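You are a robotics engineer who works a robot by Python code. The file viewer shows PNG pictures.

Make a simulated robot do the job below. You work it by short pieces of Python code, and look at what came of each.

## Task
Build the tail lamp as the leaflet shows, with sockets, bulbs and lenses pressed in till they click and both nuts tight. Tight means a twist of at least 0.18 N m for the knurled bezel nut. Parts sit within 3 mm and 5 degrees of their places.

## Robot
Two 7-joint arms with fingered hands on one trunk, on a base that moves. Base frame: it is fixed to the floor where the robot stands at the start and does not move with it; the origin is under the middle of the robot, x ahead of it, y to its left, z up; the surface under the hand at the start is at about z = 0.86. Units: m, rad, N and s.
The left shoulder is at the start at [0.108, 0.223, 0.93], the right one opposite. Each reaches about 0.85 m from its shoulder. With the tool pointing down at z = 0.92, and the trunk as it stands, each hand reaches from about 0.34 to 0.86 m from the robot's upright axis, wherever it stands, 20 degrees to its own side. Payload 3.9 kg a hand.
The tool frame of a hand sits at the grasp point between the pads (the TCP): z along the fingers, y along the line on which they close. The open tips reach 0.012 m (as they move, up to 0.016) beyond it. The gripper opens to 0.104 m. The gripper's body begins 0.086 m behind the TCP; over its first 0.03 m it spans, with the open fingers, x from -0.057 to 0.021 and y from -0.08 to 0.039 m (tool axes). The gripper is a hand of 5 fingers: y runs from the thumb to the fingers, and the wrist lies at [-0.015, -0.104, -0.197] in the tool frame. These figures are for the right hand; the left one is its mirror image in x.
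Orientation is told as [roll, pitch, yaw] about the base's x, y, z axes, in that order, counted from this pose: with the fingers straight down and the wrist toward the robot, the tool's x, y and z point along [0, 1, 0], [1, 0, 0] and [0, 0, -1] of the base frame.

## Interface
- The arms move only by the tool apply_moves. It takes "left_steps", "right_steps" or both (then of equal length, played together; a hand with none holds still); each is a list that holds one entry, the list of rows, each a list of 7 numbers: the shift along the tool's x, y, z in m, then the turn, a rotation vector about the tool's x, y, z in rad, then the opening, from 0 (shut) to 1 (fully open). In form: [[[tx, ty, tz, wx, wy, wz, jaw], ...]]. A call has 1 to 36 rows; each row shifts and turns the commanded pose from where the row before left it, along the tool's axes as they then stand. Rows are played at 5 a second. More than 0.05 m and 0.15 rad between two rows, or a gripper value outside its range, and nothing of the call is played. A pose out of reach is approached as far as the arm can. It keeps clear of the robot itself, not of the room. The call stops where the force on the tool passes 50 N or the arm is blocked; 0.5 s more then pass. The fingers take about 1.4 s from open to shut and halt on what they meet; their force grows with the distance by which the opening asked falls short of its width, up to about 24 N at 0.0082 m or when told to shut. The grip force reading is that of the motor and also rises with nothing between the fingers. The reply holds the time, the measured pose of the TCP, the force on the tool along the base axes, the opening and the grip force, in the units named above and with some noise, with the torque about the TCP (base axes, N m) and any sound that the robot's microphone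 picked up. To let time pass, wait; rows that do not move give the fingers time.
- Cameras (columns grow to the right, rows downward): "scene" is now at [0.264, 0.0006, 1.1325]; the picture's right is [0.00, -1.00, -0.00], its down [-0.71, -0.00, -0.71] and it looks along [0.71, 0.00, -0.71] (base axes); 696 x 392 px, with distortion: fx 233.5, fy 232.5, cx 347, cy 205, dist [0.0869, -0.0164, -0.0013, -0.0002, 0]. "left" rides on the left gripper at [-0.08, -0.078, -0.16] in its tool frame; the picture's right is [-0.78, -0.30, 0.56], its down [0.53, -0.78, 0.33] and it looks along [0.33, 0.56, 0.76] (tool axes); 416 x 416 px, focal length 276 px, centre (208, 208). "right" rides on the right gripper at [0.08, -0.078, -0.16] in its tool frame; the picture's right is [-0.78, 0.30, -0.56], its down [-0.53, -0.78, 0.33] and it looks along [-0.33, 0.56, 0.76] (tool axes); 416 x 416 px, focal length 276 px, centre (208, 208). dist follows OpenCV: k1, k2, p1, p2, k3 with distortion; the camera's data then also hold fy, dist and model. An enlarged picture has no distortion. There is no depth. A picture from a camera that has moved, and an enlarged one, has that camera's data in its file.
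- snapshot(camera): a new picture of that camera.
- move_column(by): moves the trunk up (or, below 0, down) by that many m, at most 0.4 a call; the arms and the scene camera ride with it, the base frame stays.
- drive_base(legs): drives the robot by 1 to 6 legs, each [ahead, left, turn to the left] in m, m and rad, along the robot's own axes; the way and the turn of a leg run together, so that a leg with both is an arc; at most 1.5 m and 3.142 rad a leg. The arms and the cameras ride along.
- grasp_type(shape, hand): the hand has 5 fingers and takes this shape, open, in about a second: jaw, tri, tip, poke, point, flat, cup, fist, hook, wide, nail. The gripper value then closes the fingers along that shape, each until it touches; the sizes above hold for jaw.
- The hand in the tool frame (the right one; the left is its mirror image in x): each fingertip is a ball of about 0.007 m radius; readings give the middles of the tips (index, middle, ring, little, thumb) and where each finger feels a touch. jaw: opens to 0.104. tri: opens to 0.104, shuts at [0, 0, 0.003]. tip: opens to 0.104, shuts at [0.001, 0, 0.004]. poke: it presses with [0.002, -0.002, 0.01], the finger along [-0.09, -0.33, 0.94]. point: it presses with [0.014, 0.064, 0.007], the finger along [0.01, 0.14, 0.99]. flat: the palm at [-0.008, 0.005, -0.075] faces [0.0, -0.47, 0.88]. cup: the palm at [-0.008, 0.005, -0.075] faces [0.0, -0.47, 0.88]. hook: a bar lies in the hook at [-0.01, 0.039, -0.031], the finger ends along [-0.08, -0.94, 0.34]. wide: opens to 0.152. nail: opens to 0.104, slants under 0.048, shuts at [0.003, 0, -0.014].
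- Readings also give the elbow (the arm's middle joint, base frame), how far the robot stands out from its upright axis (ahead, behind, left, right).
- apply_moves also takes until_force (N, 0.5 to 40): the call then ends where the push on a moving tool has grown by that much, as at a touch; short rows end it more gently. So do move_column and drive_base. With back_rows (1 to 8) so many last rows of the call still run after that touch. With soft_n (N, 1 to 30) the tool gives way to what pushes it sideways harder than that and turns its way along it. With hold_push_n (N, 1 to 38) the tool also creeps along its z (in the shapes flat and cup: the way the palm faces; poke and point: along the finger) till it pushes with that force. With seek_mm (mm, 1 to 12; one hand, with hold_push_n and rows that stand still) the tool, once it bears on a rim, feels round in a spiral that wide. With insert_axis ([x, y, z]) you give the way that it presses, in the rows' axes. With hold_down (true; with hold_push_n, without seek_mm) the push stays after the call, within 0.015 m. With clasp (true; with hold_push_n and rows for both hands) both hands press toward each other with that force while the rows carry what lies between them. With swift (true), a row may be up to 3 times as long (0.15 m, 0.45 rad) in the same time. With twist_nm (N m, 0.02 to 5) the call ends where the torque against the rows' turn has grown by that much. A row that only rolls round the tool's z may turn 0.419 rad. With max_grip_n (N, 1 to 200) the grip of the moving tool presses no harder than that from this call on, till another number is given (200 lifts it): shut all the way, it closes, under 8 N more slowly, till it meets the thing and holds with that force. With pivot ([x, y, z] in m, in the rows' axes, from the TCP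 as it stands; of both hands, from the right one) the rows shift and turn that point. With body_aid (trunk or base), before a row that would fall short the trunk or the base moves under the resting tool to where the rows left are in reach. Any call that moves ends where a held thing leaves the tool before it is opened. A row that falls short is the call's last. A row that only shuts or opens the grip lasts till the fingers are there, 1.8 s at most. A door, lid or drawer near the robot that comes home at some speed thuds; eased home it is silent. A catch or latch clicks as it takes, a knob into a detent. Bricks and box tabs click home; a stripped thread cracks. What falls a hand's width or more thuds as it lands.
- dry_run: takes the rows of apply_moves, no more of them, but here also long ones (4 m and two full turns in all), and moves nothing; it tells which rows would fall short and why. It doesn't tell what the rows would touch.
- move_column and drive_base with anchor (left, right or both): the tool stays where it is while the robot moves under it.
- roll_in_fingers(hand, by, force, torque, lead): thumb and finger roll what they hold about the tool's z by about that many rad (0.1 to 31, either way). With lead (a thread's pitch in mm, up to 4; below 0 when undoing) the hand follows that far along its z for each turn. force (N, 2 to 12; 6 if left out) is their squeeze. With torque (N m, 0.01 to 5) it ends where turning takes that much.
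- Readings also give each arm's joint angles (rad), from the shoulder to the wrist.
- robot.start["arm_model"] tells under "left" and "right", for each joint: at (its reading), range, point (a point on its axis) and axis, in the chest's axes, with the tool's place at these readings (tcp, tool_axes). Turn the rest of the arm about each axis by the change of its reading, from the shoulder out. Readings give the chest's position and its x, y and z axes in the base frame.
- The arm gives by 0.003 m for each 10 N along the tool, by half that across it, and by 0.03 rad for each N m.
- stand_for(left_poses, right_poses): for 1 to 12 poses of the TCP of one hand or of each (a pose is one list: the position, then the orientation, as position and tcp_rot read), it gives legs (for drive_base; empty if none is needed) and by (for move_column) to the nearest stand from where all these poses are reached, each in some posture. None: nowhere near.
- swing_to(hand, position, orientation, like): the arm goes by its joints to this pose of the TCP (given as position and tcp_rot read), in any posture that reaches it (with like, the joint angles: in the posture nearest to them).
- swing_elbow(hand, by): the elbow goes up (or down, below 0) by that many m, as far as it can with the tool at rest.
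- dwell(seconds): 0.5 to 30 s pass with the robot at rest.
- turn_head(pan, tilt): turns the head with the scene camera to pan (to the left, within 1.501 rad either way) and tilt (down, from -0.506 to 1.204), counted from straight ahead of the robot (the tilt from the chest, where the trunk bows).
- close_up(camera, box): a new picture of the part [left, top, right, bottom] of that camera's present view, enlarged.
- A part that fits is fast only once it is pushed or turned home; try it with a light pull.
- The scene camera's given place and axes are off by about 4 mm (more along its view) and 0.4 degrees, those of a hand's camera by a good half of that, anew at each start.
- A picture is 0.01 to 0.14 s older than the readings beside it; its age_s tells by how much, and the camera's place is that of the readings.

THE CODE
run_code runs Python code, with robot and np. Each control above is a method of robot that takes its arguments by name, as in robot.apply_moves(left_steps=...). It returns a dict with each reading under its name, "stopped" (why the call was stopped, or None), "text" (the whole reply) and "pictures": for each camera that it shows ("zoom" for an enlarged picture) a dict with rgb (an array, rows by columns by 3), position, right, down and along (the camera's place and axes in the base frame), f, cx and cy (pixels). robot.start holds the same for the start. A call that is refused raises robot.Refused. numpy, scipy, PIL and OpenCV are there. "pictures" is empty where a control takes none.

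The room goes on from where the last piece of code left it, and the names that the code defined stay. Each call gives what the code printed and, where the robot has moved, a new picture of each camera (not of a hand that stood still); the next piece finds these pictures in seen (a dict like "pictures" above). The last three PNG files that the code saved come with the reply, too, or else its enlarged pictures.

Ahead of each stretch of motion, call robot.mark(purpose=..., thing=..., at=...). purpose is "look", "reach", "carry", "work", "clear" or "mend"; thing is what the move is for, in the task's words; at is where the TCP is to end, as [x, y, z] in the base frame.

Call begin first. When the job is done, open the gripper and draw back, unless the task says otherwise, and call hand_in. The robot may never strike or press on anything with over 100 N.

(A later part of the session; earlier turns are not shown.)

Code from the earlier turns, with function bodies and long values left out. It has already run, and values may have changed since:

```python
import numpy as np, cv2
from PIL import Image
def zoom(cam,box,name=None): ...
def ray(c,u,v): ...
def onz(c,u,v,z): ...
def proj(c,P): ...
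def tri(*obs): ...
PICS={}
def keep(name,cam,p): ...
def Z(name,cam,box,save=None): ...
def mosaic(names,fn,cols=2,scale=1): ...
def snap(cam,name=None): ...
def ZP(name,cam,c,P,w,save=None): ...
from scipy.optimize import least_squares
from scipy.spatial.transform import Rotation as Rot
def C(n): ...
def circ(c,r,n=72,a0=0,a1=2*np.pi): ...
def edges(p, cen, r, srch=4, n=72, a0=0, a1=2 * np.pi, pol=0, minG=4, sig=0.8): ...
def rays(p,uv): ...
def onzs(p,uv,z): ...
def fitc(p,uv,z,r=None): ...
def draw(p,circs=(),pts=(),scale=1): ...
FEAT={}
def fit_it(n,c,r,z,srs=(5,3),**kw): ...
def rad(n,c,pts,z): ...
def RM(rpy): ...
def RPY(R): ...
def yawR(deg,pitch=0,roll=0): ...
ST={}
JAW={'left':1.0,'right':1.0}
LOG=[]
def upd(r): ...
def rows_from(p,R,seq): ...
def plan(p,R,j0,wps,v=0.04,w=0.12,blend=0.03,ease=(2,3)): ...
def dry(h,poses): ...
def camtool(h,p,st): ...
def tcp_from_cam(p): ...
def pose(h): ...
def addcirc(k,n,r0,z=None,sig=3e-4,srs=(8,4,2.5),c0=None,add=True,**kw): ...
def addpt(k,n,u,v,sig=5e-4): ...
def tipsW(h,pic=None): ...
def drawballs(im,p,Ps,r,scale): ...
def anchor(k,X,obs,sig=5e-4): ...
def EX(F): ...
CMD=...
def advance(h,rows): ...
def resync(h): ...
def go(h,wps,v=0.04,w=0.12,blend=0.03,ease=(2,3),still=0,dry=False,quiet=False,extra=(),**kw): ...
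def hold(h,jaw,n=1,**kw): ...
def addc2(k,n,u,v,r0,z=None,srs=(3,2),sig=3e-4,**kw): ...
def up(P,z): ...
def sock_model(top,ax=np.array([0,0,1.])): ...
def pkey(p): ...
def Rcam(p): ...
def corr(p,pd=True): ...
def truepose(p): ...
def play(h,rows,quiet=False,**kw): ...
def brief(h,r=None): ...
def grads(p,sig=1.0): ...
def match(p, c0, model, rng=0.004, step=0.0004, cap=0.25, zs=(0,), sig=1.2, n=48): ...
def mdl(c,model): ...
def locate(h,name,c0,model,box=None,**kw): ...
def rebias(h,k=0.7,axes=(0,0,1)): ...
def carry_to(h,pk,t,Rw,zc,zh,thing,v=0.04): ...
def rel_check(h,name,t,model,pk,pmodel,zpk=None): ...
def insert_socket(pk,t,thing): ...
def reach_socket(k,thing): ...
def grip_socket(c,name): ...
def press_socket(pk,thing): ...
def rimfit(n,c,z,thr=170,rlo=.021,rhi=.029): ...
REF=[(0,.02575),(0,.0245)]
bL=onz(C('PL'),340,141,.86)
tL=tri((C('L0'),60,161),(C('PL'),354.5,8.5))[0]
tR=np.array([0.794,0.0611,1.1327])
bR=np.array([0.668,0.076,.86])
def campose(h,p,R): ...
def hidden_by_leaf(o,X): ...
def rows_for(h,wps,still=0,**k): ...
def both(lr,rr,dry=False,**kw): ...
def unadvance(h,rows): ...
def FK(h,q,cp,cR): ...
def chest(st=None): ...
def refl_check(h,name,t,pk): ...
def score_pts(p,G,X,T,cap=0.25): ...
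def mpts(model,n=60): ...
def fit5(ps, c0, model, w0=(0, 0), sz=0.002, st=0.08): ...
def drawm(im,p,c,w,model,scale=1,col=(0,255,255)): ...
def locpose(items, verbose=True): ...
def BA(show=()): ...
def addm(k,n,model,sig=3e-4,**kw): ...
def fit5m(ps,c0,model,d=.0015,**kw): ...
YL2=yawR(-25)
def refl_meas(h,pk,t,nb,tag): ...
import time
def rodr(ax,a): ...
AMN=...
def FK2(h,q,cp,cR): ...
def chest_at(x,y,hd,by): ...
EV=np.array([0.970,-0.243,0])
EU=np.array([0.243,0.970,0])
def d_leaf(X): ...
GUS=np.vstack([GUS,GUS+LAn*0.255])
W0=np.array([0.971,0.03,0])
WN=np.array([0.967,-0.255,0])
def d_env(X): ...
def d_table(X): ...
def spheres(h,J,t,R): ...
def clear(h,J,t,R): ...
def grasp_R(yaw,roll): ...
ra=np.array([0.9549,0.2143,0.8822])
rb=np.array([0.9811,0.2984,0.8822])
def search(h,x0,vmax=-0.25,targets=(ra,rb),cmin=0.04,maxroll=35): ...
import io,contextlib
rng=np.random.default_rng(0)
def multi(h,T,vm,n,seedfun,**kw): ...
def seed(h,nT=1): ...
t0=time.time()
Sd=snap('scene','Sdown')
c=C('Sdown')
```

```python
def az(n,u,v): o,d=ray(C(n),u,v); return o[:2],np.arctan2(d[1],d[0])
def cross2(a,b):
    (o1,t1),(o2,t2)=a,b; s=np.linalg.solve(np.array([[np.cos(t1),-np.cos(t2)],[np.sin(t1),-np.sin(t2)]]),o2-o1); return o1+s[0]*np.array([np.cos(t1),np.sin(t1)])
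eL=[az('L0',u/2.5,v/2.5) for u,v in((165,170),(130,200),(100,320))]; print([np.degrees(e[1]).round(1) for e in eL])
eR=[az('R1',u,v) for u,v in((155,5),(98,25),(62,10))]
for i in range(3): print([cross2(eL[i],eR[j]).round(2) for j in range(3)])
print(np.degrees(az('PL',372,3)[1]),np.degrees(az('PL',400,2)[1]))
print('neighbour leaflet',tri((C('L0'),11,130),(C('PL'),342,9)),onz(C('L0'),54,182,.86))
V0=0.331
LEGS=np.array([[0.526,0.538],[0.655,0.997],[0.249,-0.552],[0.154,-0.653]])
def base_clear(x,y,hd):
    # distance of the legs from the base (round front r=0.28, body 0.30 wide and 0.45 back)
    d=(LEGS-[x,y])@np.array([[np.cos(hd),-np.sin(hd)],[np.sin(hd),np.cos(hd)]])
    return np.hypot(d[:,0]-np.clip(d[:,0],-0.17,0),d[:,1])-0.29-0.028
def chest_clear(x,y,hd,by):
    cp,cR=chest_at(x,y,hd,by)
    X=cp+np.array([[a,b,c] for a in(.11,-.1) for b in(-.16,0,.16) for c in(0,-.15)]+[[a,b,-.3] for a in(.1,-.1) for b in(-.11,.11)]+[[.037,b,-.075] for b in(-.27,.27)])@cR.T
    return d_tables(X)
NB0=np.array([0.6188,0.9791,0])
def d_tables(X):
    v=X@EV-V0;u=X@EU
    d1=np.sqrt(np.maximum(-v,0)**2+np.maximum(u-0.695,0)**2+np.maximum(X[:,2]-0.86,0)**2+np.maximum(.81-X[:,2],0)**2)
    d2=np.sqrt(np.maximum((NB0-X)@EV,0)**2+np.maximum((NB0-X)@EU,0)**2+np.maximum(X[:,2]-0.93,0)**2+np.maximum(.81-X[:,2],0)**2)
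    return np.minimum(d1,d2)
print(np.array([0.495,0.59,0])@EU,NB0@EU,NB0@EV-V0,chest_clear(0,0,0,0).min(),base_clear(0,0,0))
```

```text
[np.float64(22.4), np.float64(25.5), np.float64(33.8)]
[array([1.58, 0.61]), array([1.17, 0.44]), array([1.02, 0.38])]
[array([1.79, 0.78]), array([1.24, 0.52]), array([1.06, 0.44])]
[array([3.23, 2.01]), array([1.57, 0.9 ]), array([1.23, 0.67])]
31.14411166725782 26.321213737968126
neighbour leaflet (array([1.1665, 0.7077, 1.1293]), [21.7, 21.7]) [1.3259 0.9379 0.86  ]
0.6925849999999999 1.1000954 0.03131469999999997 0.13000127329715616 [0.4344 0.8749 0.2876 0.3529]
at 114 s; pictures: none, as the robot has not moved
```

```python
def d_env(X):
    dw=np.sqrt(np.maximum(abs((X-W0)@WN-0.006)-0.006,0)**2+np.maximum(X[:,2]-0.927,0)**2+np.maximum(X@EU-0.70,0)**2)
    dg=np.linalg.norm(X[:,None]-GUS[None],axis=2).min(1)
    dp=np.hypot(np.maximum(1.14-X[:,0],0),np.maximum(0.40-X[:,1],0))
    return np.minimum.reduce([d_leaf(X),dw,dg,dp])
d_table=d_tables
def search(h,x0,vmax=None,targets=(ra,rb),cmin=0.04,maxroll=35,fix=None):
    m=AMN[h]
    def res(x):
        bx,by_,hd,by=x[:4]; cp,cR=chest_at(bx,by_,hd,by)
        out=[[hd*.3,by*.5,by_*.3],np.maximum(.07-base_clear(bx,by_,hd),0)*100,np.maximum(.06-chest_clear(bx,by_,hd,by),0)*100]
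        if fix is not None: out.append((x[:4]-fix)*1000)
        for i,T in enumerate(targets):
            k=x[4+9*i:13+9*i]; J,t,R,_=FK2(h,k[:7],cp,cR); Rg=grasp_R(np.degrees(k[7]),np.degrees(k[8]))
            a,b,c=clear(h,J,t,R); mg=np.minimum(k[:7]-m['rng'][:,0],m['rng'][:,1]-k[:7])
            out+=[(t-T)*1000,Rot.from_matrix(R@Rg.T).as_rotvec()*200,np.maximum(cmin-a,0)*100,np.maximum(.015-b[:10],0)*100,np.maximum(.07-b[10:],0)*50,np.maximum(.015-c,0)*100,np.maximum(.25-mg,0)*10,[max(0,0.7-k[3])*5,k[8]*.7]]
        return np.concatenate(out)
    lo=np.r_[-.3,-.8,-1.9,0,np.tile(np.r_[m['rng'][:,0],-3.2,-np.radians(maxroll)],len(targets))];hi=np.r_[.6,1.1,1.9,.3,np.tile(np.r_[m['rng'][:,1],3.2,np.radians(maxroll)],len(targets))]
    s=least_squares(res,np.clip(x0,lo+1e-3,hi-1e-3),bounds=(lo,hi),max_nfev=80); x=s.x
    cp,cR=chest_at(*x[:4]); print(h,'cost',round(s.cost,2),'stand',x[:4].round(3),'v',round(np.array([x[0],x[1],0])@EV-V0,3),'legs',base_clear(*x[:3]).min().round(3),'chest',chest_clear(*x[:4]).min().round(3))
    for i,T in enumerate(targets):
        k=x[4+9*i:13+9*i]; J,t,R,_=FK2(h,k[:7],cp,cR); a,b,c=clear(h,J,t,R)
        print('   q',k[:7].round(2),'yaw,roll',np.degrees(k[7:]).round(),'err',np.linalg.norm(t-T).round(4),'clear',a.min().round(3),a.argmin(),b[:10].min().round(3),b[10:].min().round(3),'tips',c.min().round(3),'elbow',J[3].round(2),'sh',J[1].round(2))
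    return x,s.cost
kL=[1.68,.96,-1.23,1.19,1.88,-1.12,-1.41,-2.2,.5]
xL,_=search('left',np.r_[.25,.8,-1.1,.1,kL,kL],maxroll=40)
kL=[1.8,1.2,-1.5,1.3,1.3,-1,0.5,-1.3,-.3]
xL2,_=search('left',np.r_[.25,.8,-1.1,.1,kL,kL],maxroll=40)
kR=[1.79,1.44,-1.28,1.46,-1.63,1.17,-2.8,.8,.1]
xR,_=search('right',np.r_[.15,0,1.,.07,kR,kR],maxroll=45)
xR2,_=search('right',np.r_[.15,0,1.5,.2,kR,kR],maxroll=45)
kL=[1.35,1.06,-2.08,.6,1.32,-.96,2.05,1.3,-.3]
xL3,_=search('left',np.r_[.13,-.1,-.8,.3,kL,kL],maxroll=50)
xL4,_=search('left',np.r_[.1,-.25,-1.4,.1,kL,kL],maxroll=50)
```

```text
left cost 1.66 stand [ 0.293  0.839 -1.409  0.   ] v -0.25 legs 0.062 chest 0.108
   q [ 1.97  0.98 -1.12  0.73  1.77 -1.19 -1.64] yaw,roll [-142.   40.] err 0.0001 clear 0.029 14 0.035 0.069 tips 0.028 elbow [0.82 0.62 0.95] sh [0.53 0.77 0.93]
   q [ 1.87  1.15 -0.92  0.97  1.55 -1.33 -1.21] yaw,roll [-126.   29.] err 0.0 clear 0.04 6 0.039 0.093 tips 0.034 elbow [0.84 0.67 0.93] sh [0.53 0.77 0.93]
left cost 23.18 stand [ 0.298  0.844 -1.346  0.   ] v -0.247 legs 0.063 chest 0.123
   q [ 1.94  1.02 -1.26  1.11  1.09 -1.01  1.36] yaw,roll [-20. -40.] err 0.0009 clear -0.003 2 0.02 0.069 tips 0.016 elbow [0.84 0.66 0.94] sh [0.54 0.79 0.93]
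   q [ 1.92  1.04 -1.    0.92  1.56 -1.3  -1.2 ] yaw,roll [-126.   29.] err 0.0 clear 0.04 6 0.039 0.099 tips 0.034 elbow [0.85 0.67 0.94] sh [0.54 0.79 0.93]
right cost 24.67 stand [0.354 0.141 0.446 0.134] v -0.022 legs 0.115 chest 0.046
   q [ 1.98  0.9  -1.88  1.74 -1.62  0.81 -2.85] yaw,roll [60. -1.] err 0.0002 clear 0.006 6 0.043 0.131 tips 0.044 elbow [ 0.8  -0.16  1.12] sh [ 0.5  -0.03  1.07]
   q [ 1.74  0.64 -1.55  1.51 -1.85  1.   -2.86] yaw,roll [62. -7.] err 0.0001 clear 0.009 6 0.043 0.131 tips 0.041 elbow [ 0.83 -0.08  1.07] sh [ 0.5  -0.03  1.07]
right cost 24.67 stand [0.354 0.141 0.446 0.134] v -0.022 legs 0.115 chest 0.046
   q [ 1.98  0.9  -1.88  1.74 -1.62  0.81 -2.85] yaw,roll [60. -1.] err 0.0002 clear 0.006 6 0.043 0.131 tips 0.044 elbow [ 0.8  -0.16  1.12] sh [ 0.5  -0.03  1.07]
   q [ 1.74  0.64 -1.55  1.51 -1.85  1.   -2.86] yaw,roll [62. -7.] err 0.0001 clear 0.009 6 0.043 0.131 tips 0.041 elbow [ 0.83 -0.08  1.07] sh [ 0.5  -0.03  1.07]
left cost 95.83 stand [ 0.155 -0.092 -0.603  0.279] v -0.159 legs 0.152 chest 0.075
   q [ 1.56  0.96 -2.32  0.73  1.43 -0.98  1.7 ] yaw,roll [61. -4.] err 0.0 clear -0.029 13 0.043 0.129 tips 0.044 elbow [0.61 0.18 1.21] sh [0.3  0.08 1.22]
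   q [ 1.22  1.05 -1.76  0.7   0.84 -1.03  2.64] yaw,roll [ 97. -38.] err 0.0 clear -0.029 12 0.022 0.09 tips 0.033 elbow [0.59 0.21 1.16] sh [0.3  0.08 1.22]
left cost 96.49 stand [ 0.057  0.024 -0.822  0.254] v -0.281 legs 0.289 chest 0.157
   q [ 1.59  1.19 -2.32  0.78  1.37 -0.53  1.76] yaw,roll [ 45. -25.] err 0.0 clear -0.029 11 0.034 0.11 tips 0.033 elbow [0.54 0.27 1.19] sh [0.23 0.16 1.2 ]
   q [ 1.03  1.27 -1.56  0.69  0.78 -0.5   2.4 ] yaw,roll [ 64. -44.] err 0.0 clear -0.029 12 0.015 0.076 tips 0.04 elbow [0.53 0.3  1.14] sh [0.23 0.16 1.2 ]
at 114 s; pictures: none, as the robot has not moved
```

```python
kL=[1.87,1.15,-.92,.97,1.55,-1.33,-1.21,-2.2,.5]
for fx in([0.30,0.83,-1.35,0.08],[0.30,0.83,-1.45,0.08],[0.30,0.82,-1.25,0.08],[0.30,0.83,-1.4,0.04],[0.29,0.81,-1.4,0.08]):
    x_,_=search('left',np.r_[fx,kL,kL],maxroll=40,fix=np.array(fx))
robot.mark(purpose='look',thing='floor on the way to the far reflectors',at=[0.48,0.25,1.02])
upd(robot.turn_head(pan=1.45,tilt=0.6)); Sl=snap('scene','Sleft')
im=draw(C('Sleft'),[([0.3,0.83,0],.3),([0.25,1.05,0],.3),([0.0,.5,0],.45)],scale=2); Image.fromarray(im).save('a.png')
```

```text
left cost 5.7 stand [ 0.3   0.83 -1.35  0.08] v -0.242 legs 0.051 chest 0.156
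   q [ 1.69  0.85 -1.1   0.66  1.8  -1.03 -1.71] yaw,roll [-141.   40.] err 0.0003 clear 0.017 14 0.035 0.103 tips 0.029 elbow [0.81 0.63 1.  ] sh [0.54 0.8  1.01]
   q [ 1.63  1.07 -1.03  0.94  1.64 -1.12 -1.25] yaw,roll [-126.   29.] err 0.0 clear 0.04 6 0.039 0.119 tips 0.034 elbow [0.84 0.69 0.99] sh [0.54 0.8  1.01]
left cost 4.84 stand [ 0.3   0.83 -1.45  0.08] v -0.242 legs 0.051 chest 0.143
   q [ 1.61  1.03 -1.01  0.78  1.79 -1.05 -1.7 ] yaw,roll [-142.   40.] err 0.0002 clear 0.024 14 0.035 0.098 tips 0.028 elbow [0.82 0.63 0.99] sh [0.53 0.78 1.01]
   q [ 1.56  1.24 -0.99  1.03  1.68 -1.1  -1.24] yaw,roll [-126.   29.] err 0.0 clear 0.04 6 0.039 0.119 tips 0.034 elbow [0.85 0.7  0.99] sh [0.53 0.78 1.01]
left cost 10.11 stand [ 0.3   0.82 -1.25  0.08] v -0.239 legs 0.043 chest 0.14
   q [ 1.74  0.71 -1.16  0.6   1.82 -1.   -1.71] yaw,roll [-140.   40.] err 0.0005 clear 0.012 14 0.035 0.104 tips 0.03 elbow [0.81 0.63 1.  ] sh [0.54 0.81 1.01]
   q [ 1.66  0.91 -1.04  0.88  1.61 -1.13 -1.27] yaw,roll [-126.   29.] err 0.0 clear 0.04 6 0.039 0.119 tips 0.034 elbow [0.84 0.69 0.99] sh [0.54 0.81 1.01]
left cost 3.26 stand [ 0.3   0.83 -1.4   0.04] v -0.242 legs 0.051 chest 0.137
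   q [ 1.78  0.98 -1.05  0.79  1.76 -1.12 -1.64] yaw,roll [-142.   40.] err 0.0001 clear 0.031 14 0.035 0.084 tips 0.028 elbow [0.83 0.63 0.97] sh [0.54 0.78 0.97]
   q [ 1.72  1.18 -0.98  1.03  1.62 -1.21 -1.2 ] yaw,roll [-126.   29.] err 0.0 clear 0.04 6 0.039 0.114 tips 0.034 elbow [0.85 0.69 0.96] sh [0.54 0.78 0.97]
left cost 6.35 stand [ 0.29  0.81 -1.4   0.08] v -0.247 legs 0.042 chest 0.133
   q [ 1.62  1.   -1.    0.78  1.8  -1.07 -1.71] yaw,roll [-142.   40.] err 0.0002 clear 0.021 14 0.035 0.097 tips 0.028 elbow [0.82 0.63 0.99] sh [0.52 0.77 1.01]
   q [ 1.56  1.21 -0.98  1.02  1.68 -1.12 -1.26] yaw,roll [-126.   29.] err 0.0 clear 0.04 6 0.039 0.119 tips 0.034 elbow [0.84 0.69 0.99] sh [0.52 0.77 1.01]
at 115 s; pictures: scene, a.png
```

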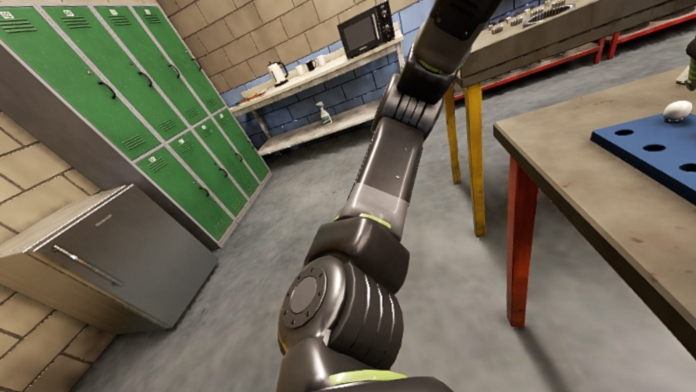

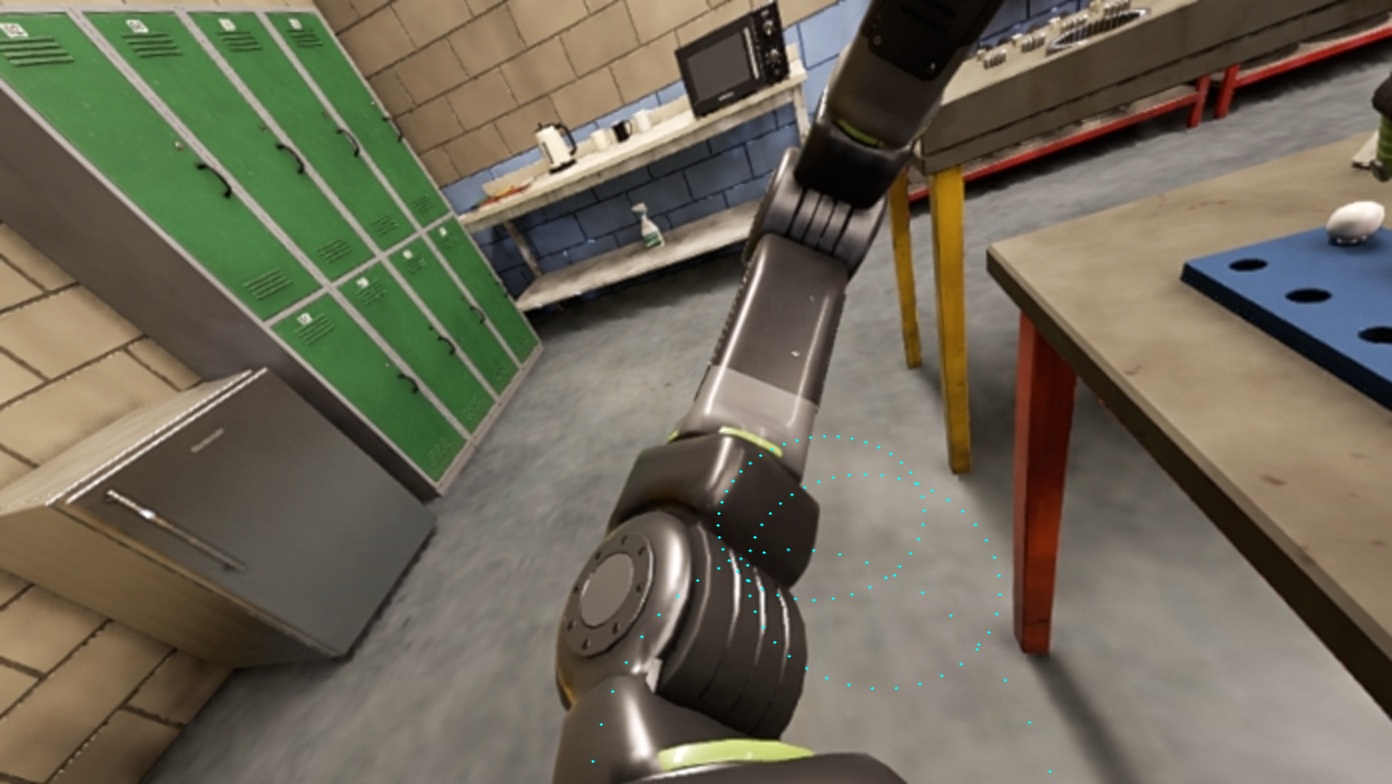

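```python
print('fridge/lockers',onzs(C('Sleft'),[(172,327),(217,262),(220,247),(271,174),(120,333)],0)[:,:2].round(2).tolist(),'legs',onzs(C('Sleft'),[(517,326),(480,235)],0)[:,:2].round(3).tolist())
def leg_to(x,y,hd,st=None):
    x0,y0,h0=st or ST['robot x, y, heading']; th=hd-h0; c,s=np.cos(h0),np.sin(h0)
    d=np.array([[c,s],[-s,c]])@np.array([x-x0,y-y0])
    V=np.eye(2) if abs(th)<1e-6 else np.array([[np.sin(th),-(1-np.cos(th))],[1-np.cos(th),np.sin(th)]])/th
    return [float(v) for v in (*np.linalg.solve(V,d),th)]
def arc(leg,st,a):
    x0,y0,h0=st; th=leg[2]*a; c,s=np.cos(h0),np.sin(h0)
    V=np.eye(2) if abs(th)<1e-6 else np.array([[np.sin(th),-(1-np.cos(th))],[1-np.cos(th),np.sin(th)]])/th
    d=np.array([[c,-s],[s,c]])@V@np.array(leg[:2])*a; return x0+d[0],y0+d[1],h0+th
def sweep(legs,dz=0):
    st0=tuple(ST['robot x, y, heading']); st=st0; cp,cR=chest()
    for leg in legs:
        for a in np.linspace(0,1,9):
            x,y,hd=arc(leg,st,a); Rz=rodr([0,0,1],hd-st0[2]); cp2=np.array([x,y,dz])+Rz@(cp-[st0[0],st0[1],0]); o=[]
            for h in('left','right'):
                J,t,R,_=FK2(h,np.array(ST[h+'_joint angles']),cp2,Rz@cR); e,b,c=clear(h,J,t,R); o+=[h[0],t.round(2).tolist(),round(float(min(e.min(),c.min())),3),round(float(b.min()),3)]
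            print(np.round([x,y,hd],2),'legs',base_clear(x,y,hd).min().round(3),'rear',np.round([x-.45*np.cos(hd),y-.45*np.sin(hd)],2),*o)
        st=arc(leg,st,1)
leg=leg_to(0.295,0.835,-1.42); print(leg); sweep([leg],0.04)
```

```text
fridge/lockers [[-1.41, 1.13], [-1.27, 1.64], [-1.32, 1.85], [-1.0, 3.11], [-1.89, 1.25]] legs [[0.528, 0.531], [0.664, 0.999]]
[-0.35198503923878216, 0.8986835837510881, -1.417]
[ 0. -0. -0.] legs 0.286 rear [-0.45  0.  ] l [0.48, 0.25, 1.06] 0.23 0.189 r [0.56, -0.32, 1.04] 0.285 0.108
[-0.03  0.11 -0.18] legs 0.383 rear [-0.48  0.2 ] l [0.48, 0.28, 1.06] 0.233 0.167 r [0.46, -0.3, 1.04] 0.378 0.166
[-0.05  0.23 -0.36] legs 0.329 rear [-0.47  0.39] l [0.49, 0.3, 1.06] 0.233 0.142 r [0.37, -0.26, 1.04] 0.454 0.203
[-0.04  0.35 -0.53] legs 0.274 rear [-0.42  0.58] l [0.5, 0.33, 1.06] 0.229 0.126 r [0.28, -0.2, 1.04] 0.484 0.205
[-0.01  0.47 -0.71] legs 0.219 rear [-0.35  0.77] l [0.52, 0.35, 1.06] 0.219 0.112 r [0.21, -0.13, 1.04] 0.512 0.212
[ 0.04  0.58 -0.89] legs 0.167 rear [-0.24  0.93] l [0.54, 0.37, 1.06] 0.194 0.103 r [0.15, -0.05, 1.04] 0.54 0.246
[ 0.11  0.68 -1.07] legs 0.12 rear [-0.11  1.07] l [0.56, 0.39, 1.06] 0.149 0.102 r [0.1, 0.04, 1.04] 0.57 0.291
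[ 0.2   0.77 -1.24] legs 0.083 rear [0.05 1.19] l [0.59, 0.4, 1.06] 0.108 0.114 r [0.08, 0.14, 1.04] 0.6 0.334
[ 0.3   0.83 -1.42] legs 0.058 rear [0.23 1.28] l [0.62, 0.4, 1.06] 0.065 0.141 r [0.07, 0.24, 1.04] 0.606 0.36
at 115 s; pictures: none, as the robot has not moved
```

```python
robot.mark(purpose='reach',thing='reflector behind the leaflet',at=[float(x) for x in rb])
upd(robot.turn_head(pan=0.5,tilt=0.5))
r=upd(robot.move_column(by=0.05)); print(r['stopped'],r['chest position'],r['chest axes'],r['left_position'],r['right_position'])
leg=leg_to(0.29,0.835,-1.42)
r=upd(robot.drive_base(legs=[leg])); print(r['text'])
```

```text
None [0.0443, 0.0002, 1.0023] [[0.9681, 0.0, -0.2507], [0.0, 1.0, 0.0001], [0.2507, -0.0001, 0.9681]] [0.4799, 0.2492, 1.0671] [0.5603, -0.3198, 1.0481]
time: 123.4
left_position: [0.6054, 0.3936, 1.0689]
left_tcp_rot: [0.001, -0.001, -1.882]
left_ft_force: [0.2, 0.8, 1.1]
left_torque: [0.0, -0.02, -0.03]
left_grip_width: 0.0687
left_finger_force: 0.2
left_shape: tip
left_fingertips: [[0.0002, 0.0412, 0.004], [0.0087, -0.0039, -0.0473], [0.0258, -0.0069, -0.0562], [0.0365, -0.0088, -0.0625], [-0.0002, -0.0412, 0.0024]]
left_joint angles: [1.885, 0.859, -0.642, 1.812, 1.52, -1.943, 0.45]
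left_elbow: [0.7928, 0.5978, 1.0216]
right_position: [0.0503, 0.2412, 1.0493]
right_tcp_rot: [0.002, -0.002, -1.615]
right_ft_force: [1.1, 0.0, 0.0]
right_torque: [-0.03, -0.02, 0.01]
right_grip_width: 0.0655
right_finger_force: 0.1
right_shape: tip
right_fingertips: [[0.0004, 0.0391, 0.0043], [-0.0087, -0.0034, -0.0474], [-0.0253, -0.0075, -0.0543], [-0.0363, -0.0082, -0.0618], [0.0004, -0.0398, 0.0033]]
right_joint angles: [2.093, 0.939, -1.101, 1.639, -1.864, 1.806, -2.389]
right_elbow: [-0.1409, 0.4992, 1.0569]
trunk travel left (down, up): [-0.126, 0.266]
robot x, y, heading: [0.2955, 0.8398, -1.442]
stands out: [0.618, 0.439, 0.543, 0.554]
chest position: [0.3028, 0.7934, 1.0029]
chest axes: [[0.1228, -0.9604, -0.2502], [0.9919, 0.1267, 0.0005], [0.0312, -0.2482, 0.9682]]
head pan, tilt: [0.499, 0.499]
cut short: leg 1
at 123 s; pictures: scene, right, left
```

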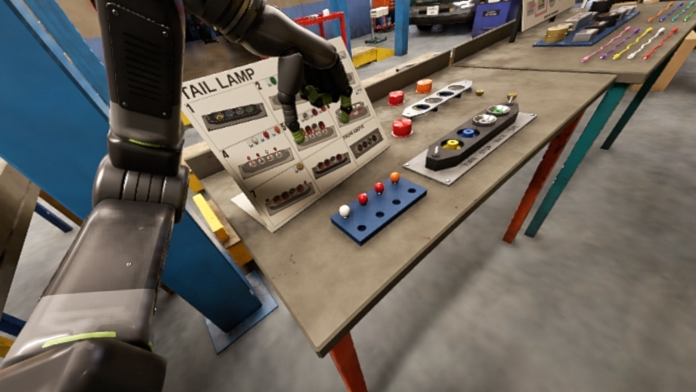

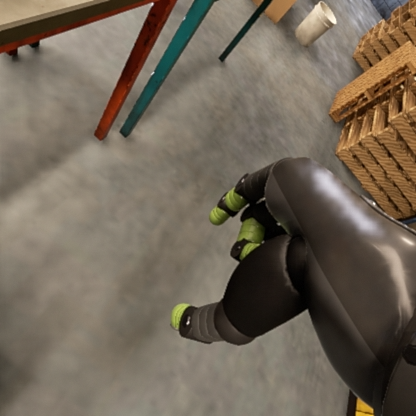

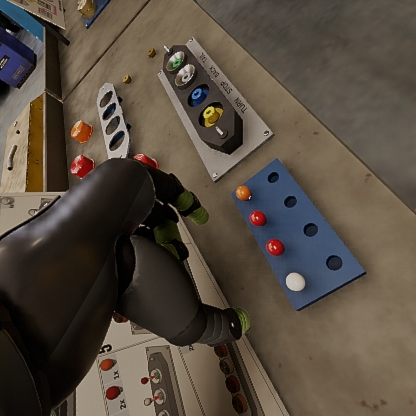

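```python
print(r['stopped'],[k for k in r if 'cut' in k],r.get('cut short'))
for h in('left','right'): resync(h)
S5=snap('scene','S5f'); L6=snap('left','L6f')
ZP('S5_t','scene',C('S5f'),[.56,.33,.88],130);ZP('S5_h','scene',C('S5f'),[.47,0,.9],150);ZP('L6_h','left',C('L6f'),[.49,.08,.9],130);ZP('L6_t','left',C('L6f'),[.56,.32,.88],170)
ks=['bo','br1','br2','bw','trayA','trayB','trayC','ty','tb','tw','tg','studL','studR','b1','b2','b3','b4','c0','c1','c2','c3']
ims=[draw(C(n),pts=proj(C(n),np.array([FEAT[k] for k in ks]))) for n in('S5_t','S5_h','L6_h','L6_t')]
mosaic(ims,'a.png')
im=draw(C('S5f'),pts=proj(C('S5f'),np.array([bL,bR,tL,tR,[.495,.59,.86],[1.077,.4525,.86],ra,rb])),scale=2); Image.fromarray(im).save('b.png')
```

```text
None ['cut short'] leg 1
at 123 s; pictures: a.png, b.png
```

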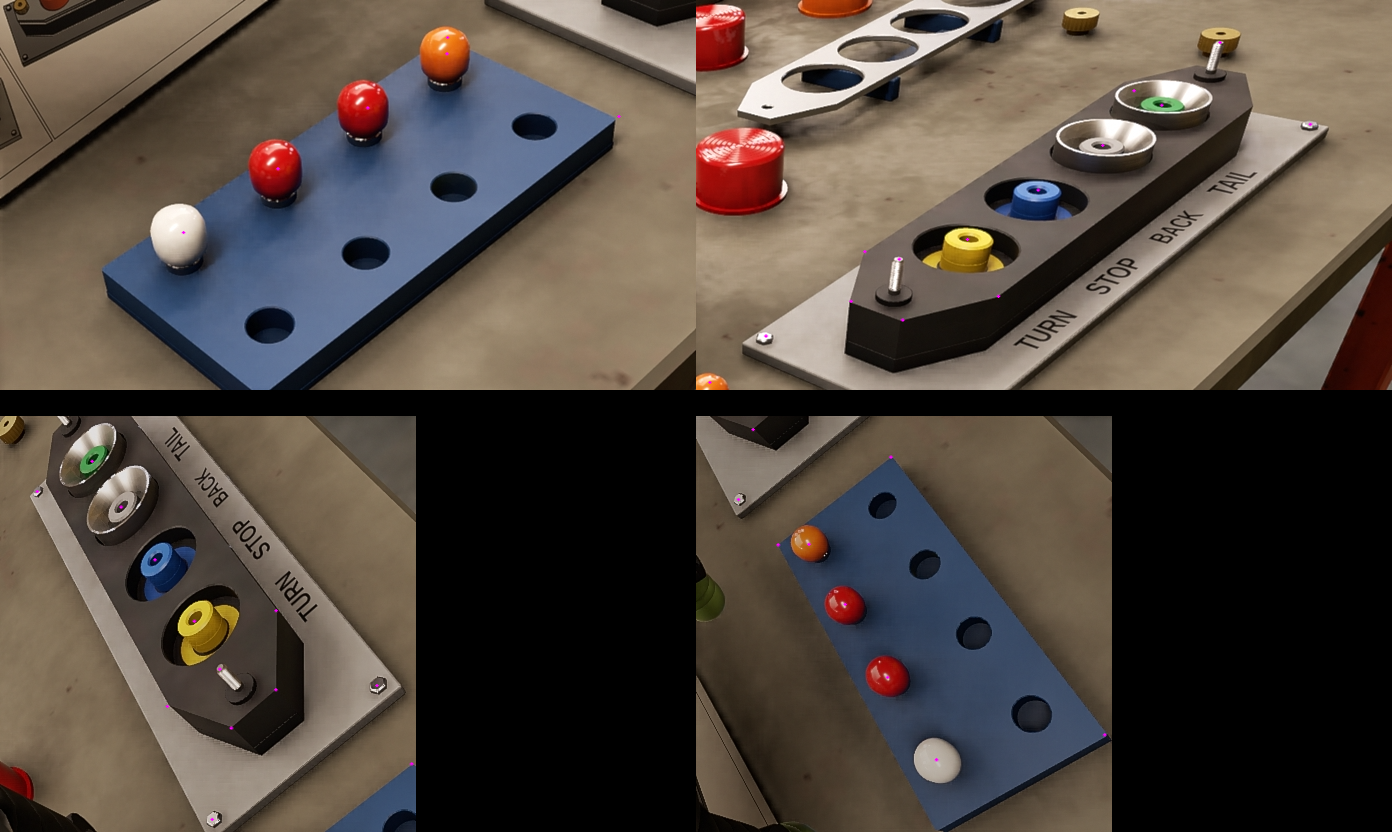

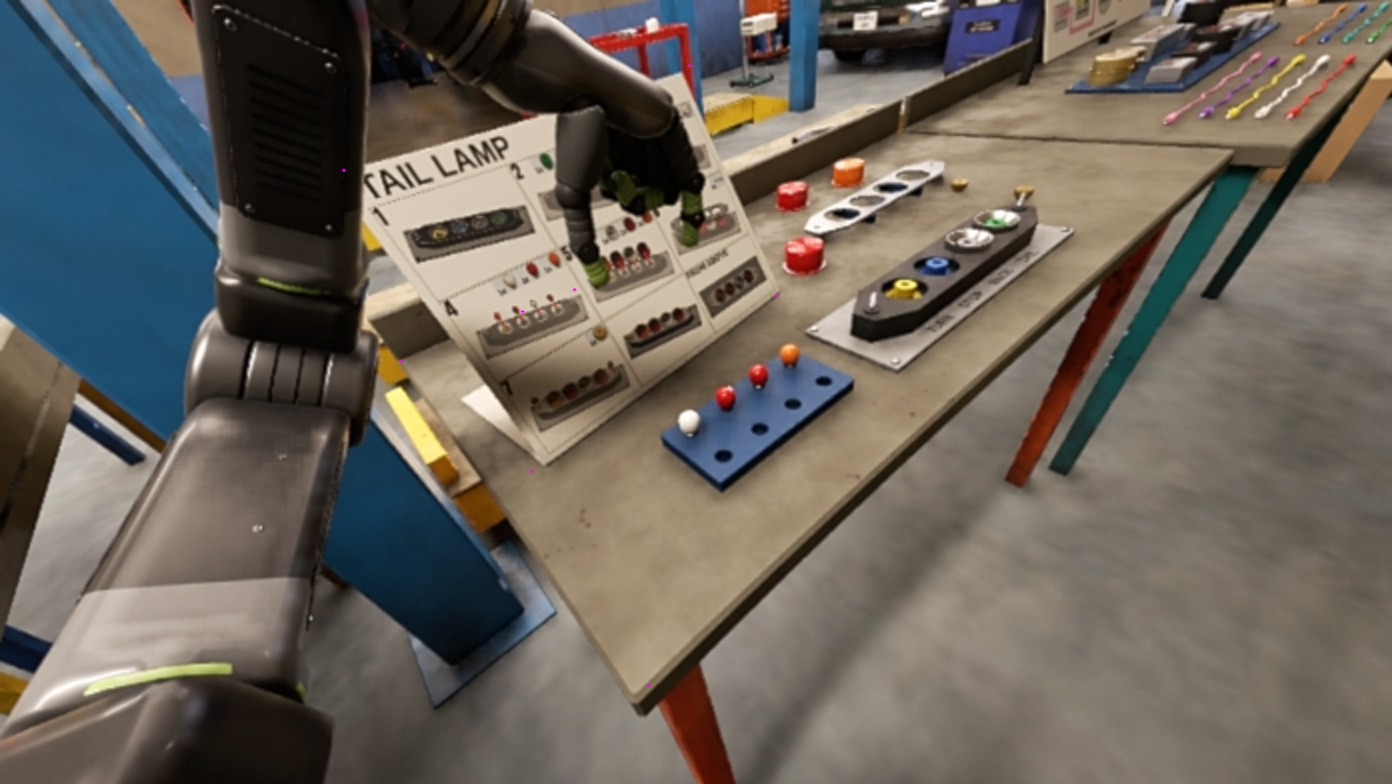

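```python
c=C('S5f')
print('pillar',onzs(c,[(226,332.5),(261.5,306)],0.01)[:,:2], 'leaf bL',onz(c,273.5,231.5,.86),'foot',onz(c,231,199.5,.862),'tR',tri((c,341,36),(C('L0'),249,0)))
Z('S5_lf','scene',[170,50,330,240]);Z('S5_n','scene',[440,60,556,125]);Z('S5_l','scene',[370,75,486,140])
print(ray(c,183,98),ray(c,273.5,231.5))
def fw(n,k,u,v,s=5e-4): addpt(k,n,u,v,s)
for k,u,v in [('bo',445,53),('br1',363,107),('br2',275,169),('bw',179,233),('trayB',615,117)]: fw('S5_t',k,u,v,7e-4)
for k,u,v in [('studL',896-696,259),('studR',1218-696,43),('b1',764-696,337),('b4',1309-696,124),('n1',1081-696,13),('n2',1221-696,32),('bzL',767-696,106),('tb',1037-696,188),('ty',968-696,238),('c2',901-696,319),('c0',849-696,301)]: fw('S5_h',k,u,v,8e-4)
for k,u,v in [('studL',220,668-416),('b1',213,819-416),('b2',378,684-416),('ty',195,620-416),('tb',155,559-416),('tw',122,507-416),('tg',92,461-416)]: fw('L6_h',k,u,v,6e-4)
for k,u,v in [('bo',811-696,544-416),('br1',846-696,606-416),('br2',888-696,677-416),('bw',938-696,760-416),('b1',740-696,499-416)]: fw('L6_t',k,u,v,6e-4)
BA(['hy','hb','n1','n2','bo','br1','br2','bw','bzL'])
mosaic(['S5_lf','S5_n','S5_l'],'a.png')
```

```text
pillar [[1.2706 0.6917]
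 [1.2208 0.5104]] leaf bL [0.7217 0.4859 0.86  ] foot [0.9059 0.4648 0.862 ] tR (array([0.8074, 0.0583, 1.1258]), [0.1, 0.1])
(array([0.3631, 0.6426, 1.2094]), array([ 0.9189, -0.344 , -0.1931])) (array([0.3631, 0.6426, 1.2094]), array([ 0.6836, -0.2987, -0.666 ]))
bo [0.5623 0.242  0.8903] [0.4 0.4 0.7]
br1 [0.5748 0.2903 0.8903] [0.4 0.4 0.8]
br2 [0.5874 0.3389 0.8903] [0.4 0.4 0.7]
bw [0.5997 0.3871 0.8904] [0.5 0.5 0.7]
bzL [ 0.6932 -0.1165  0.8813] [0.7 0.4 0.8]
hb [0.4772 0.0059 0.8883] [0.3 0.2 0.6]
hy [0.4945 0.0737 0.8883] [0.3 0.2 0.6]
n1 [ 0.5403 -0.3723  0.8755] [1.  1.1 1. ]
n2 [ 0.4385 -0.3466  0.8756] [0.7 1.  1. ]
{'scene': array([ 2.8, -0.6, -2.1, -4.8, -7.8,  6.5]), 'left': array([-0.2, -0.1,  0.5,  6.3, -0.2,  2.9]), 'right': array([-1.5, -0.1, -1. ,  1.1,  0.3, -0.8])}
rms mm 0.35 worst [('trayB', 'L0_t', 1.1), ('ty', 'S5_h', 1.0), ('tt2', 'Rr1a', 1.0), ('c2', 'ZL_h', 0.9), ('lo', 'ZR_c', 0.9)]
at 123 s; pictures: a.png
```

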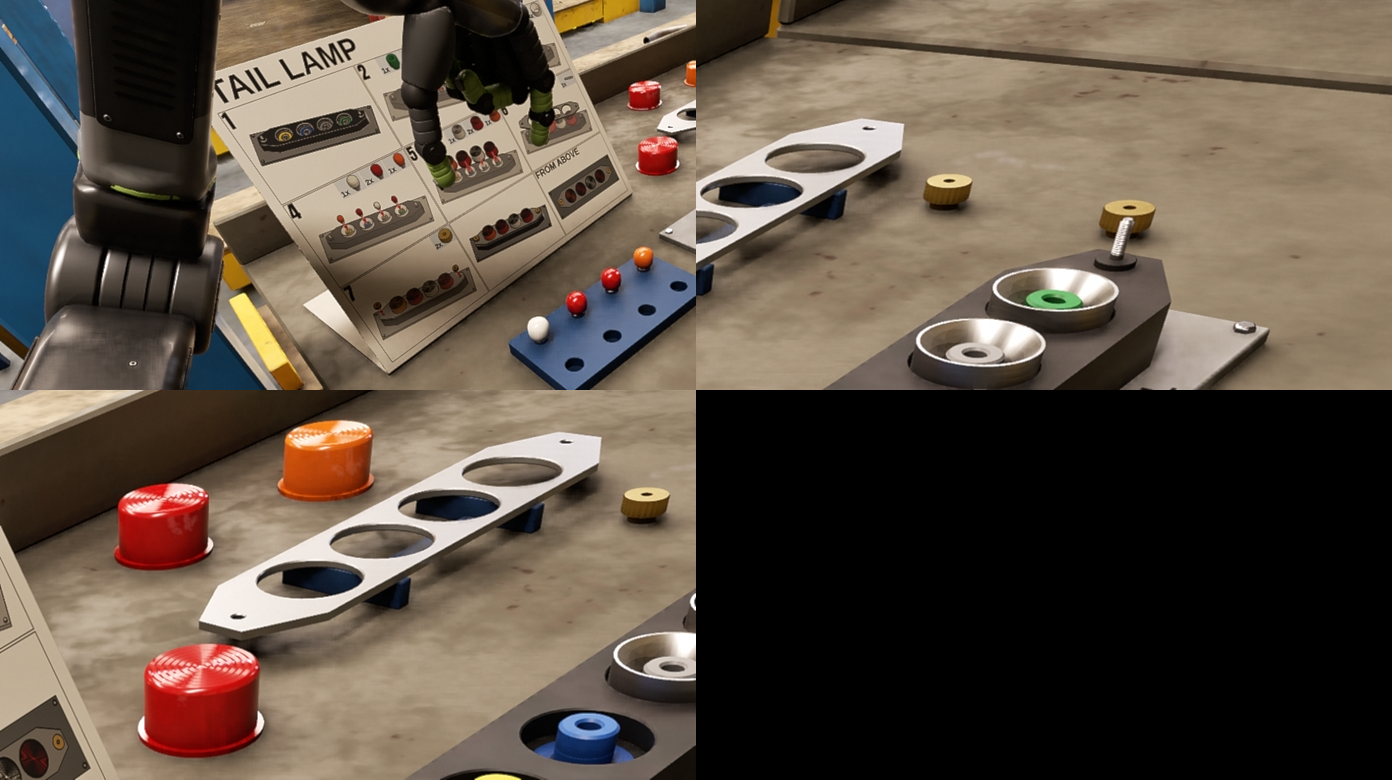

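```python
bL=np.array([.722,.486,.86]);tR=np.array([.807,.058,1.126]);tL=tR+bL-bR
LA=(bL-bR);LB=(tR-bR); LAn=LA/np.linalg.norm(LA); LBp=LB-LAn*(LB@LAn); LBn=LBp/np.linalg.norm(LBp)
def d_env(X):
    dw=np.sqrt(np.maximum(abs((X-W0)@WN-0.006)-0.006,0)**2+np.maximum(X[:,2]-0.927,0)**2+np.maximum(X@EU-0.70,0)**2)
    dg=np.linalg.norm(X[:,None]-GUS[None],axis=2).min(1)
    dp=np.hypot(np.maximum(1.21-X[:,0],0),np.maximum(0.45-X[:,1],0))
    return np.minimum.reduce([d_leaf(X),dw,dg,dp])
def ik(h,q,p,R,cp,cR,wlim=1.0):
    m=AMN[h]; q0=q.copy()
    def res(q):
        J,t,Rt,_=FK2(h,q,cp,cR); mg=np.minimum(q-m['rng'][:,0],m['rng'][:,1]-q)
        return np.r_[(t-p)*1000,Rot.from_matrix(Rt@R.T).as_rotvec()*200,(q-q0)*1.0,np.maximum(.15-mg,0)*wlim]
    s=least_squares(res,np.clip(q,m['rng'][:,0]+1e-4,m['rng'][:,1]-1e-4),bounds=(m['rng'][:,0],m['rng'][:,1]),max_nfev=30); return s.x
def simulate(h,seq,q=None,every=2):
    q=np.array(ST[h+'_joint angles']) if q is None else q; cp,cR=chest()
    for i,(p,R,j) in enumerate(seq):
        q=ik(h,q,p,R,cp,cR); J,t,Rt,_=FK2(h,q,cp,cR); a,b,c=clear(h,J,t,Rt)
        if i%every==0 or i==len(seq)-1: print(i,p.round(3),'err',np.linalg.norm(t-p).round(3),'q',q.round(1),'elb',J[3].round(2),'env',a.min().round(3),a.argmin(),'tips',c.min().round(3),'tab',b[:10].min().round(3),b[10:].min().round(3))
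    return q
def now_clear(h):
    cp,cR=chest(); J,t,Rt,_=FK2(h,np.array(ST[h+'_joint angles']),cp,cR); a,b,c=clear(h,J,t,Rt)
    print('q',ST[h+'_joint angles'],'elb',J[3].round(3),'env',a.min().round(3),a.argmin(),'tips',c.min().round(3),'tab',b[:10].min().round(3),b[10:].min().round(3))
GB=grasp_R(-126,25)
wpsB=[([.76,.60,0.99],grasp_R(-115,5),.66),([.95,.57,0.95],grasp_R(-126,18),.66),([.98,.40,0.935],GB,.66),(up(rb,0.918),GB,.66)]
seq=plan(*CMD['left'],JAW['left'],wpsB,v=0.035,blend=0.07)
simulate('left',seq)
print(robot.dry_run(left_steps=[rows_from(*CMD['left'],seq)])['text'])
```

```text
0 [0.611 0.402 1.066] err 0.0 q [ 1.9  0.9 -0.6  1.8  1.5 -1.9  0.4] elb [0.8  0.61 1.02] env 0.062 17 tips 0.163 tab 0.227 0.119
2 [0.645 0.446 1.049] err 0.0 q [ 1.8  1.1 -0.6  2.   1.7 -1.9  0.4] elb [0.83 0.66 1.01] env 0.097 14 tips 0.13 tab 0.21 0.145
4 [0.685 0.5   1.029] err 0.0 q [ 1.7  1.4 -0.5  2.1  1.8 -1.8  0.2] elb [0.85 0.75 1.  ] env 0.088 6 tips 0.101 tab 0.19 0.112
6 [0.725 0.553 1.008] err 0.0 q [ 1.7  1.8 -0.6  2.1  2.  -1.6 -0. ] elb [0.84 0.87 1.02] env 0.064 6 tips 0.075 tab 0.171 0.035
8 [0.78  0.588 0.988] err 0.0 q [ 1.8  2.  -0.8  2.   2.1 -1.5 -0.4] elb [0.82 0.94 1.01] env 0.064 6 tips 0.065 tab 0.151 0.02
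10 [0.847 0.586 0.972] err 0.0 q [ 1.8  2.  -1.   1.9  2.1 -1.5 -0.7] elb [0.82 0.94 1.01] env 0.055 2 tips 0.074 tab 0.138 0.015
12 [0.913 0.571 0.957] err 0.0 q [ 1.8  1.9 -1.   1.7  2.  -1.5 -1. ] elb [0.83 0.92 1.01] env 0.073 3 tips 0.111 tab 0.124 0.014
14 [0.957 0.521 0.946] err 0.0 q [ 1.8  1.8 -1.1  1.5  2.  -1.4 -1.1] elb [0.84 0.88 1.01] env 0.082 3 tips 0.115 tab 0.107 0.024
16 [0.97  0.453 0.94 ] err 0.0 q [ 1.7  1.6 -1.1  1.3  1.8 -1.4 -1.1] elb [0.85 0.82 1.  ] env 0.078 2 tips 0.083 tab 0.1 0.056
18 [0.978 0.384 0.932] err 0.0 q [ 1.8  1.4 -1.1  1.2  1.7 -1.3 -1.2] elb [0.86 0.76 1.  ] env 0.068 7 tips 0.059 tab 0.089 0.106
20 [0.981 0.324 0.922] err 0.0 q [ 1.8  1.2 -1.1  0.9  1.7 -1.3 -1.2] elb [0.84 0.7  1.  ] env 0.045 8 tips 0.041 tab 0.08 0.156
22 [0.981 0.298 0.918] err 0.0 q [ 1.8  1.1 -1.1  0.8  1.6 -1.3 -1.3] elb [0.83 0.67 1.  ] env 0.041 13 tips 0.035 tab 0.076 0.144
every row is in reach
left fingertips at the last pose, as now bent (base frame): [[0.96, 0.266, 0.913], [0.975, 0.31, 0.963], [0.986, 0.307, 0.978], [0.994, 0.303, 0.989], [1.007, 0.333, 0.914]]
at 123 s; pictures: scene
```

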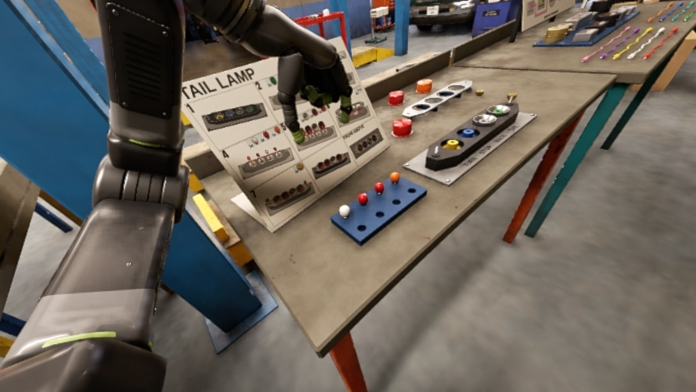

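```python
wpsB=[([.76,.585,1.06],grasp_R(-120,10),.66),([.95,.555,1.0],grasp_R(-130,20),.66),([.98,.40,0.94],GB,.66),(up(rb,0.918),GB,.66)]
seq=plan(*CMD['left'],JAW['left'],wpsB,v=0.035,blend=0.07)
simulate('left',seq)
print(robot.dry_run(left_steps=[rows_from(*CMD['left'],seq)])['text'])
```

```text
0 [0.612 0.402 1.069] err 0.0 q [ 1.9  0.9 -0.7  1.8  1.5 -1.9  0.4] elb [0.8  0.61 1.02] env 0.062 17 tips 0.164 tab 0.23 0.12
2 [0.647 0.446 1.067] err 0.0 q [ 1.9  1.1 -0.6  1.9  1.7 -1.9  0.3] elb [0.83 0.65 1.02] env 0.098 14 tips 0.135 tab 0.228 0.147
4 [0.69  0.498 1.064] err 0.0 q [ 1.8  1.3 -0.5  2.   1.8 -1.9  0.2] elb [0.85 0.72 1.01] env 0.104 6 tips 0.109 tab 0.225 0.147
6 [0.734 0.549 1.061] err 0.0 q [ 1.8  1.5 -0.5  2.   2.  -1.8 -0. ] elb [0.86 0.8  1.01] env 0.083 6 tips 0.092 tab 0.224 0.075
8 [0.794 0.576 1.049] err 0.0 q [ 1.8  1.7 -0.6  1.9  2.  -1.8 -0.4] elb [0.85 0.87 1.01] env 0.065 6 tips 0.066 tab 0.211 0.03
10 [0.858 0.57  1.029] err 0.0 q [ 1.8  1.8 -0.8  1.7  2.  -1.7 -0.7] elb [0.84 0.89 1.01] env 0.044 2 tips 0.055 tab 0.192 0.023
12 [0.92  0.554 1.008] err 0.0 q [ 1.8  1.8 -0.8  1.5  2.  -1.6 -1. ] elb [0.84 0.88 1.01] env 0.053 3 tips 0.088 tab 0.17 0.026
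14 [0.958 0.507 0.982] err 0.0 q [ 1.7  1.7 -0.9  1.4  1.9 -1.5 -1.1] elb [0.85 0.85 1.01] env 0.063 3 tips 0.115 tab 0.142 0.041
16 [0.971 0.445 0.958] err 0.0 q [ 1.7  1.6 -0.9  1.3  1.8 -1.4 -1.1] elb [0.86 0.8  1.  ] env 0.07 0 tips 0.085 tab 0.118 0.069
18 [0.979 0.381 0.937] err 0.0 q [ 1.7  1.4 -1.   1.2  1.7 -1.3 -1.1] elb [0.85 0.75 1.  ] env 0.064 7 tips 0.058 tab 0.095 0.113
20 [0.981 0.323 0.923] err 0.0 q [ 1.8  1.2 -1.   0.9  1.6 -1.3 -1.2] elb [0.84 0.69 1.  ] env 0.045 8 tips 0.041 tab 0.081 0.152
22 [0.981 0.298 0.918] err 0.0 q [ 1.8  1.1 -1.   0.8  1.6 -1.3 -1.3] elb [0.83 0.66 1.  ] env 0.041 13 tips 0.035 tab 0.076 0.14
every row is in reach
left fingertips at the last pose, as now bent (base frame): [[0.959, 0.266, 0.913], [0.975, 0.31, 0.963], [0.985, 0.307, 0.978], [0.993, 0.303, 0.989], [1.007, 0.333, 0.914]]
at 123 s; pictures: scene
```

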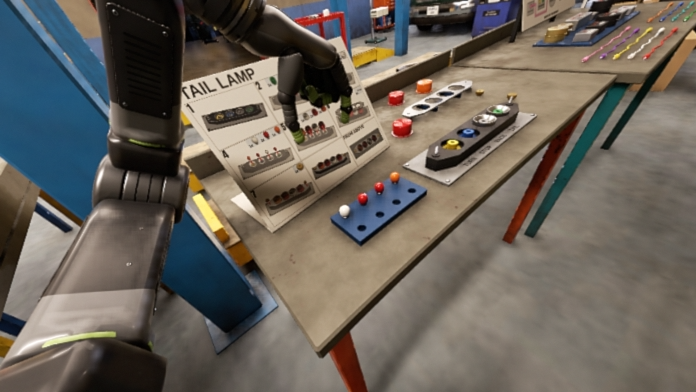

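```python
rows=rows_from(*CMD['left'],seq)
r=play('left',rows[:7]); now_clear('left')
el=np.array(r['left_elbow'])
if el[2]>0.995 and not r['stopped']:
    r=play('left',rows[7:16]); now_clear('left')
```

```text
left t 125.2 pos [0.7358, 0.5523, 1.059] rot [0.138, -0.005, -2.055] F [0.3, 0.1, 0.3] T [0.03, 0.02, 0.02] w 0.0687 gf 0.0 tips [[0.0002, 0.0412, 0.004], [-0.0002, -0.0412, 0.0024]]
   now [0.7339 0.552  1.0588] err mm [ 0.1  2.8 -2.1] rot err [0.002 0.005 0.002]
q [1.868, 1.55, -0.6, 1.969, 1.967, -1.826, -0.054] elb [0.857 0.814 1.012] env 0.084 6 tips 0.093 tab 0.223 0.066
left t 128.1 pos [0.966, 0.4788, 0.9661] rot [0.39, -0.003, -2.23] F [0.1, -0.6, -0.5] T [0.04, -0.02, -0.01] w 0.0699 gf 0.0 tips [[0.0002, 0.0412, 0.004], [-0.0004, -0.0426, 0.0036]]
   now [0.9662 0.4791 0.9666] err mm [ 0.9  3.2 -2.7] rot err [-0.002 -0.002  0.003]
q [1.731, 1.634, -0.93, 1.363, 1.857, -1.471, -1.127] elb [0.854 0.831 1.004] env 0.069 0 tips 0.102 tab 0.129 0.048
at 128 s; pictures: scene, left
```

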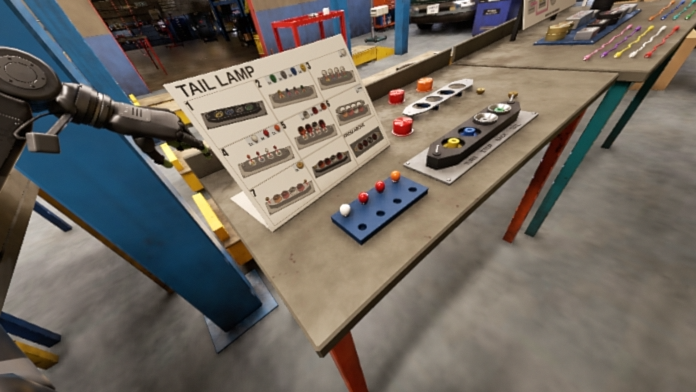

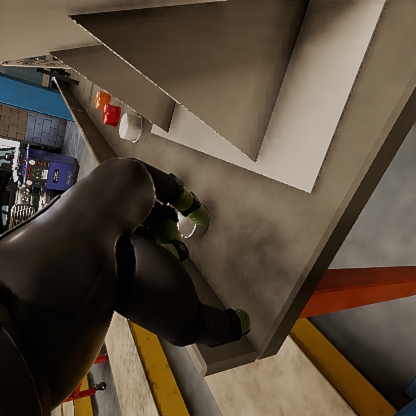

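```python
L7=snap('left','L7f'); c=C('L7f')
print('gusset feet',onzs(c,[(256,161),(167,131)],.863),'foot corner',onz(c,313,192,.863),'wall foot',onzs(c,[(245,335),(190,255)],.86))
g0=onz(c,256,161,.863); nn=LAn; o,d=ray(c,70,15); print('gusset top',o+d*((g0-o)@nn)/(d@nn))
im=draw(c,mdl(ra,REF)+mdl(rb,REF),pts=proj(c,GUS),scale=2); Image.fromarray(im).save('a.png')
print(tri((C('S5f'),164,84),(C('L0'),60,161),(C('PL'),354.5,8.5)))
```

```text
gusset feet [[0.8839 0.3852 0.863 ]
 [0.8496 0.1265 0.863 ]] foot corner [0.905  0.4686 0.863 ] wall foot [[1.0744 0.4301 0.86  ]
 [1.0351 0.2885 0.86  ]]
gusset top [0.825  0.3929 1.0661]
(array([0.8604, 0.4696, 1.1278]), [2.5, 3.2, 1.3])
at 128 s; pictures: a.png
```

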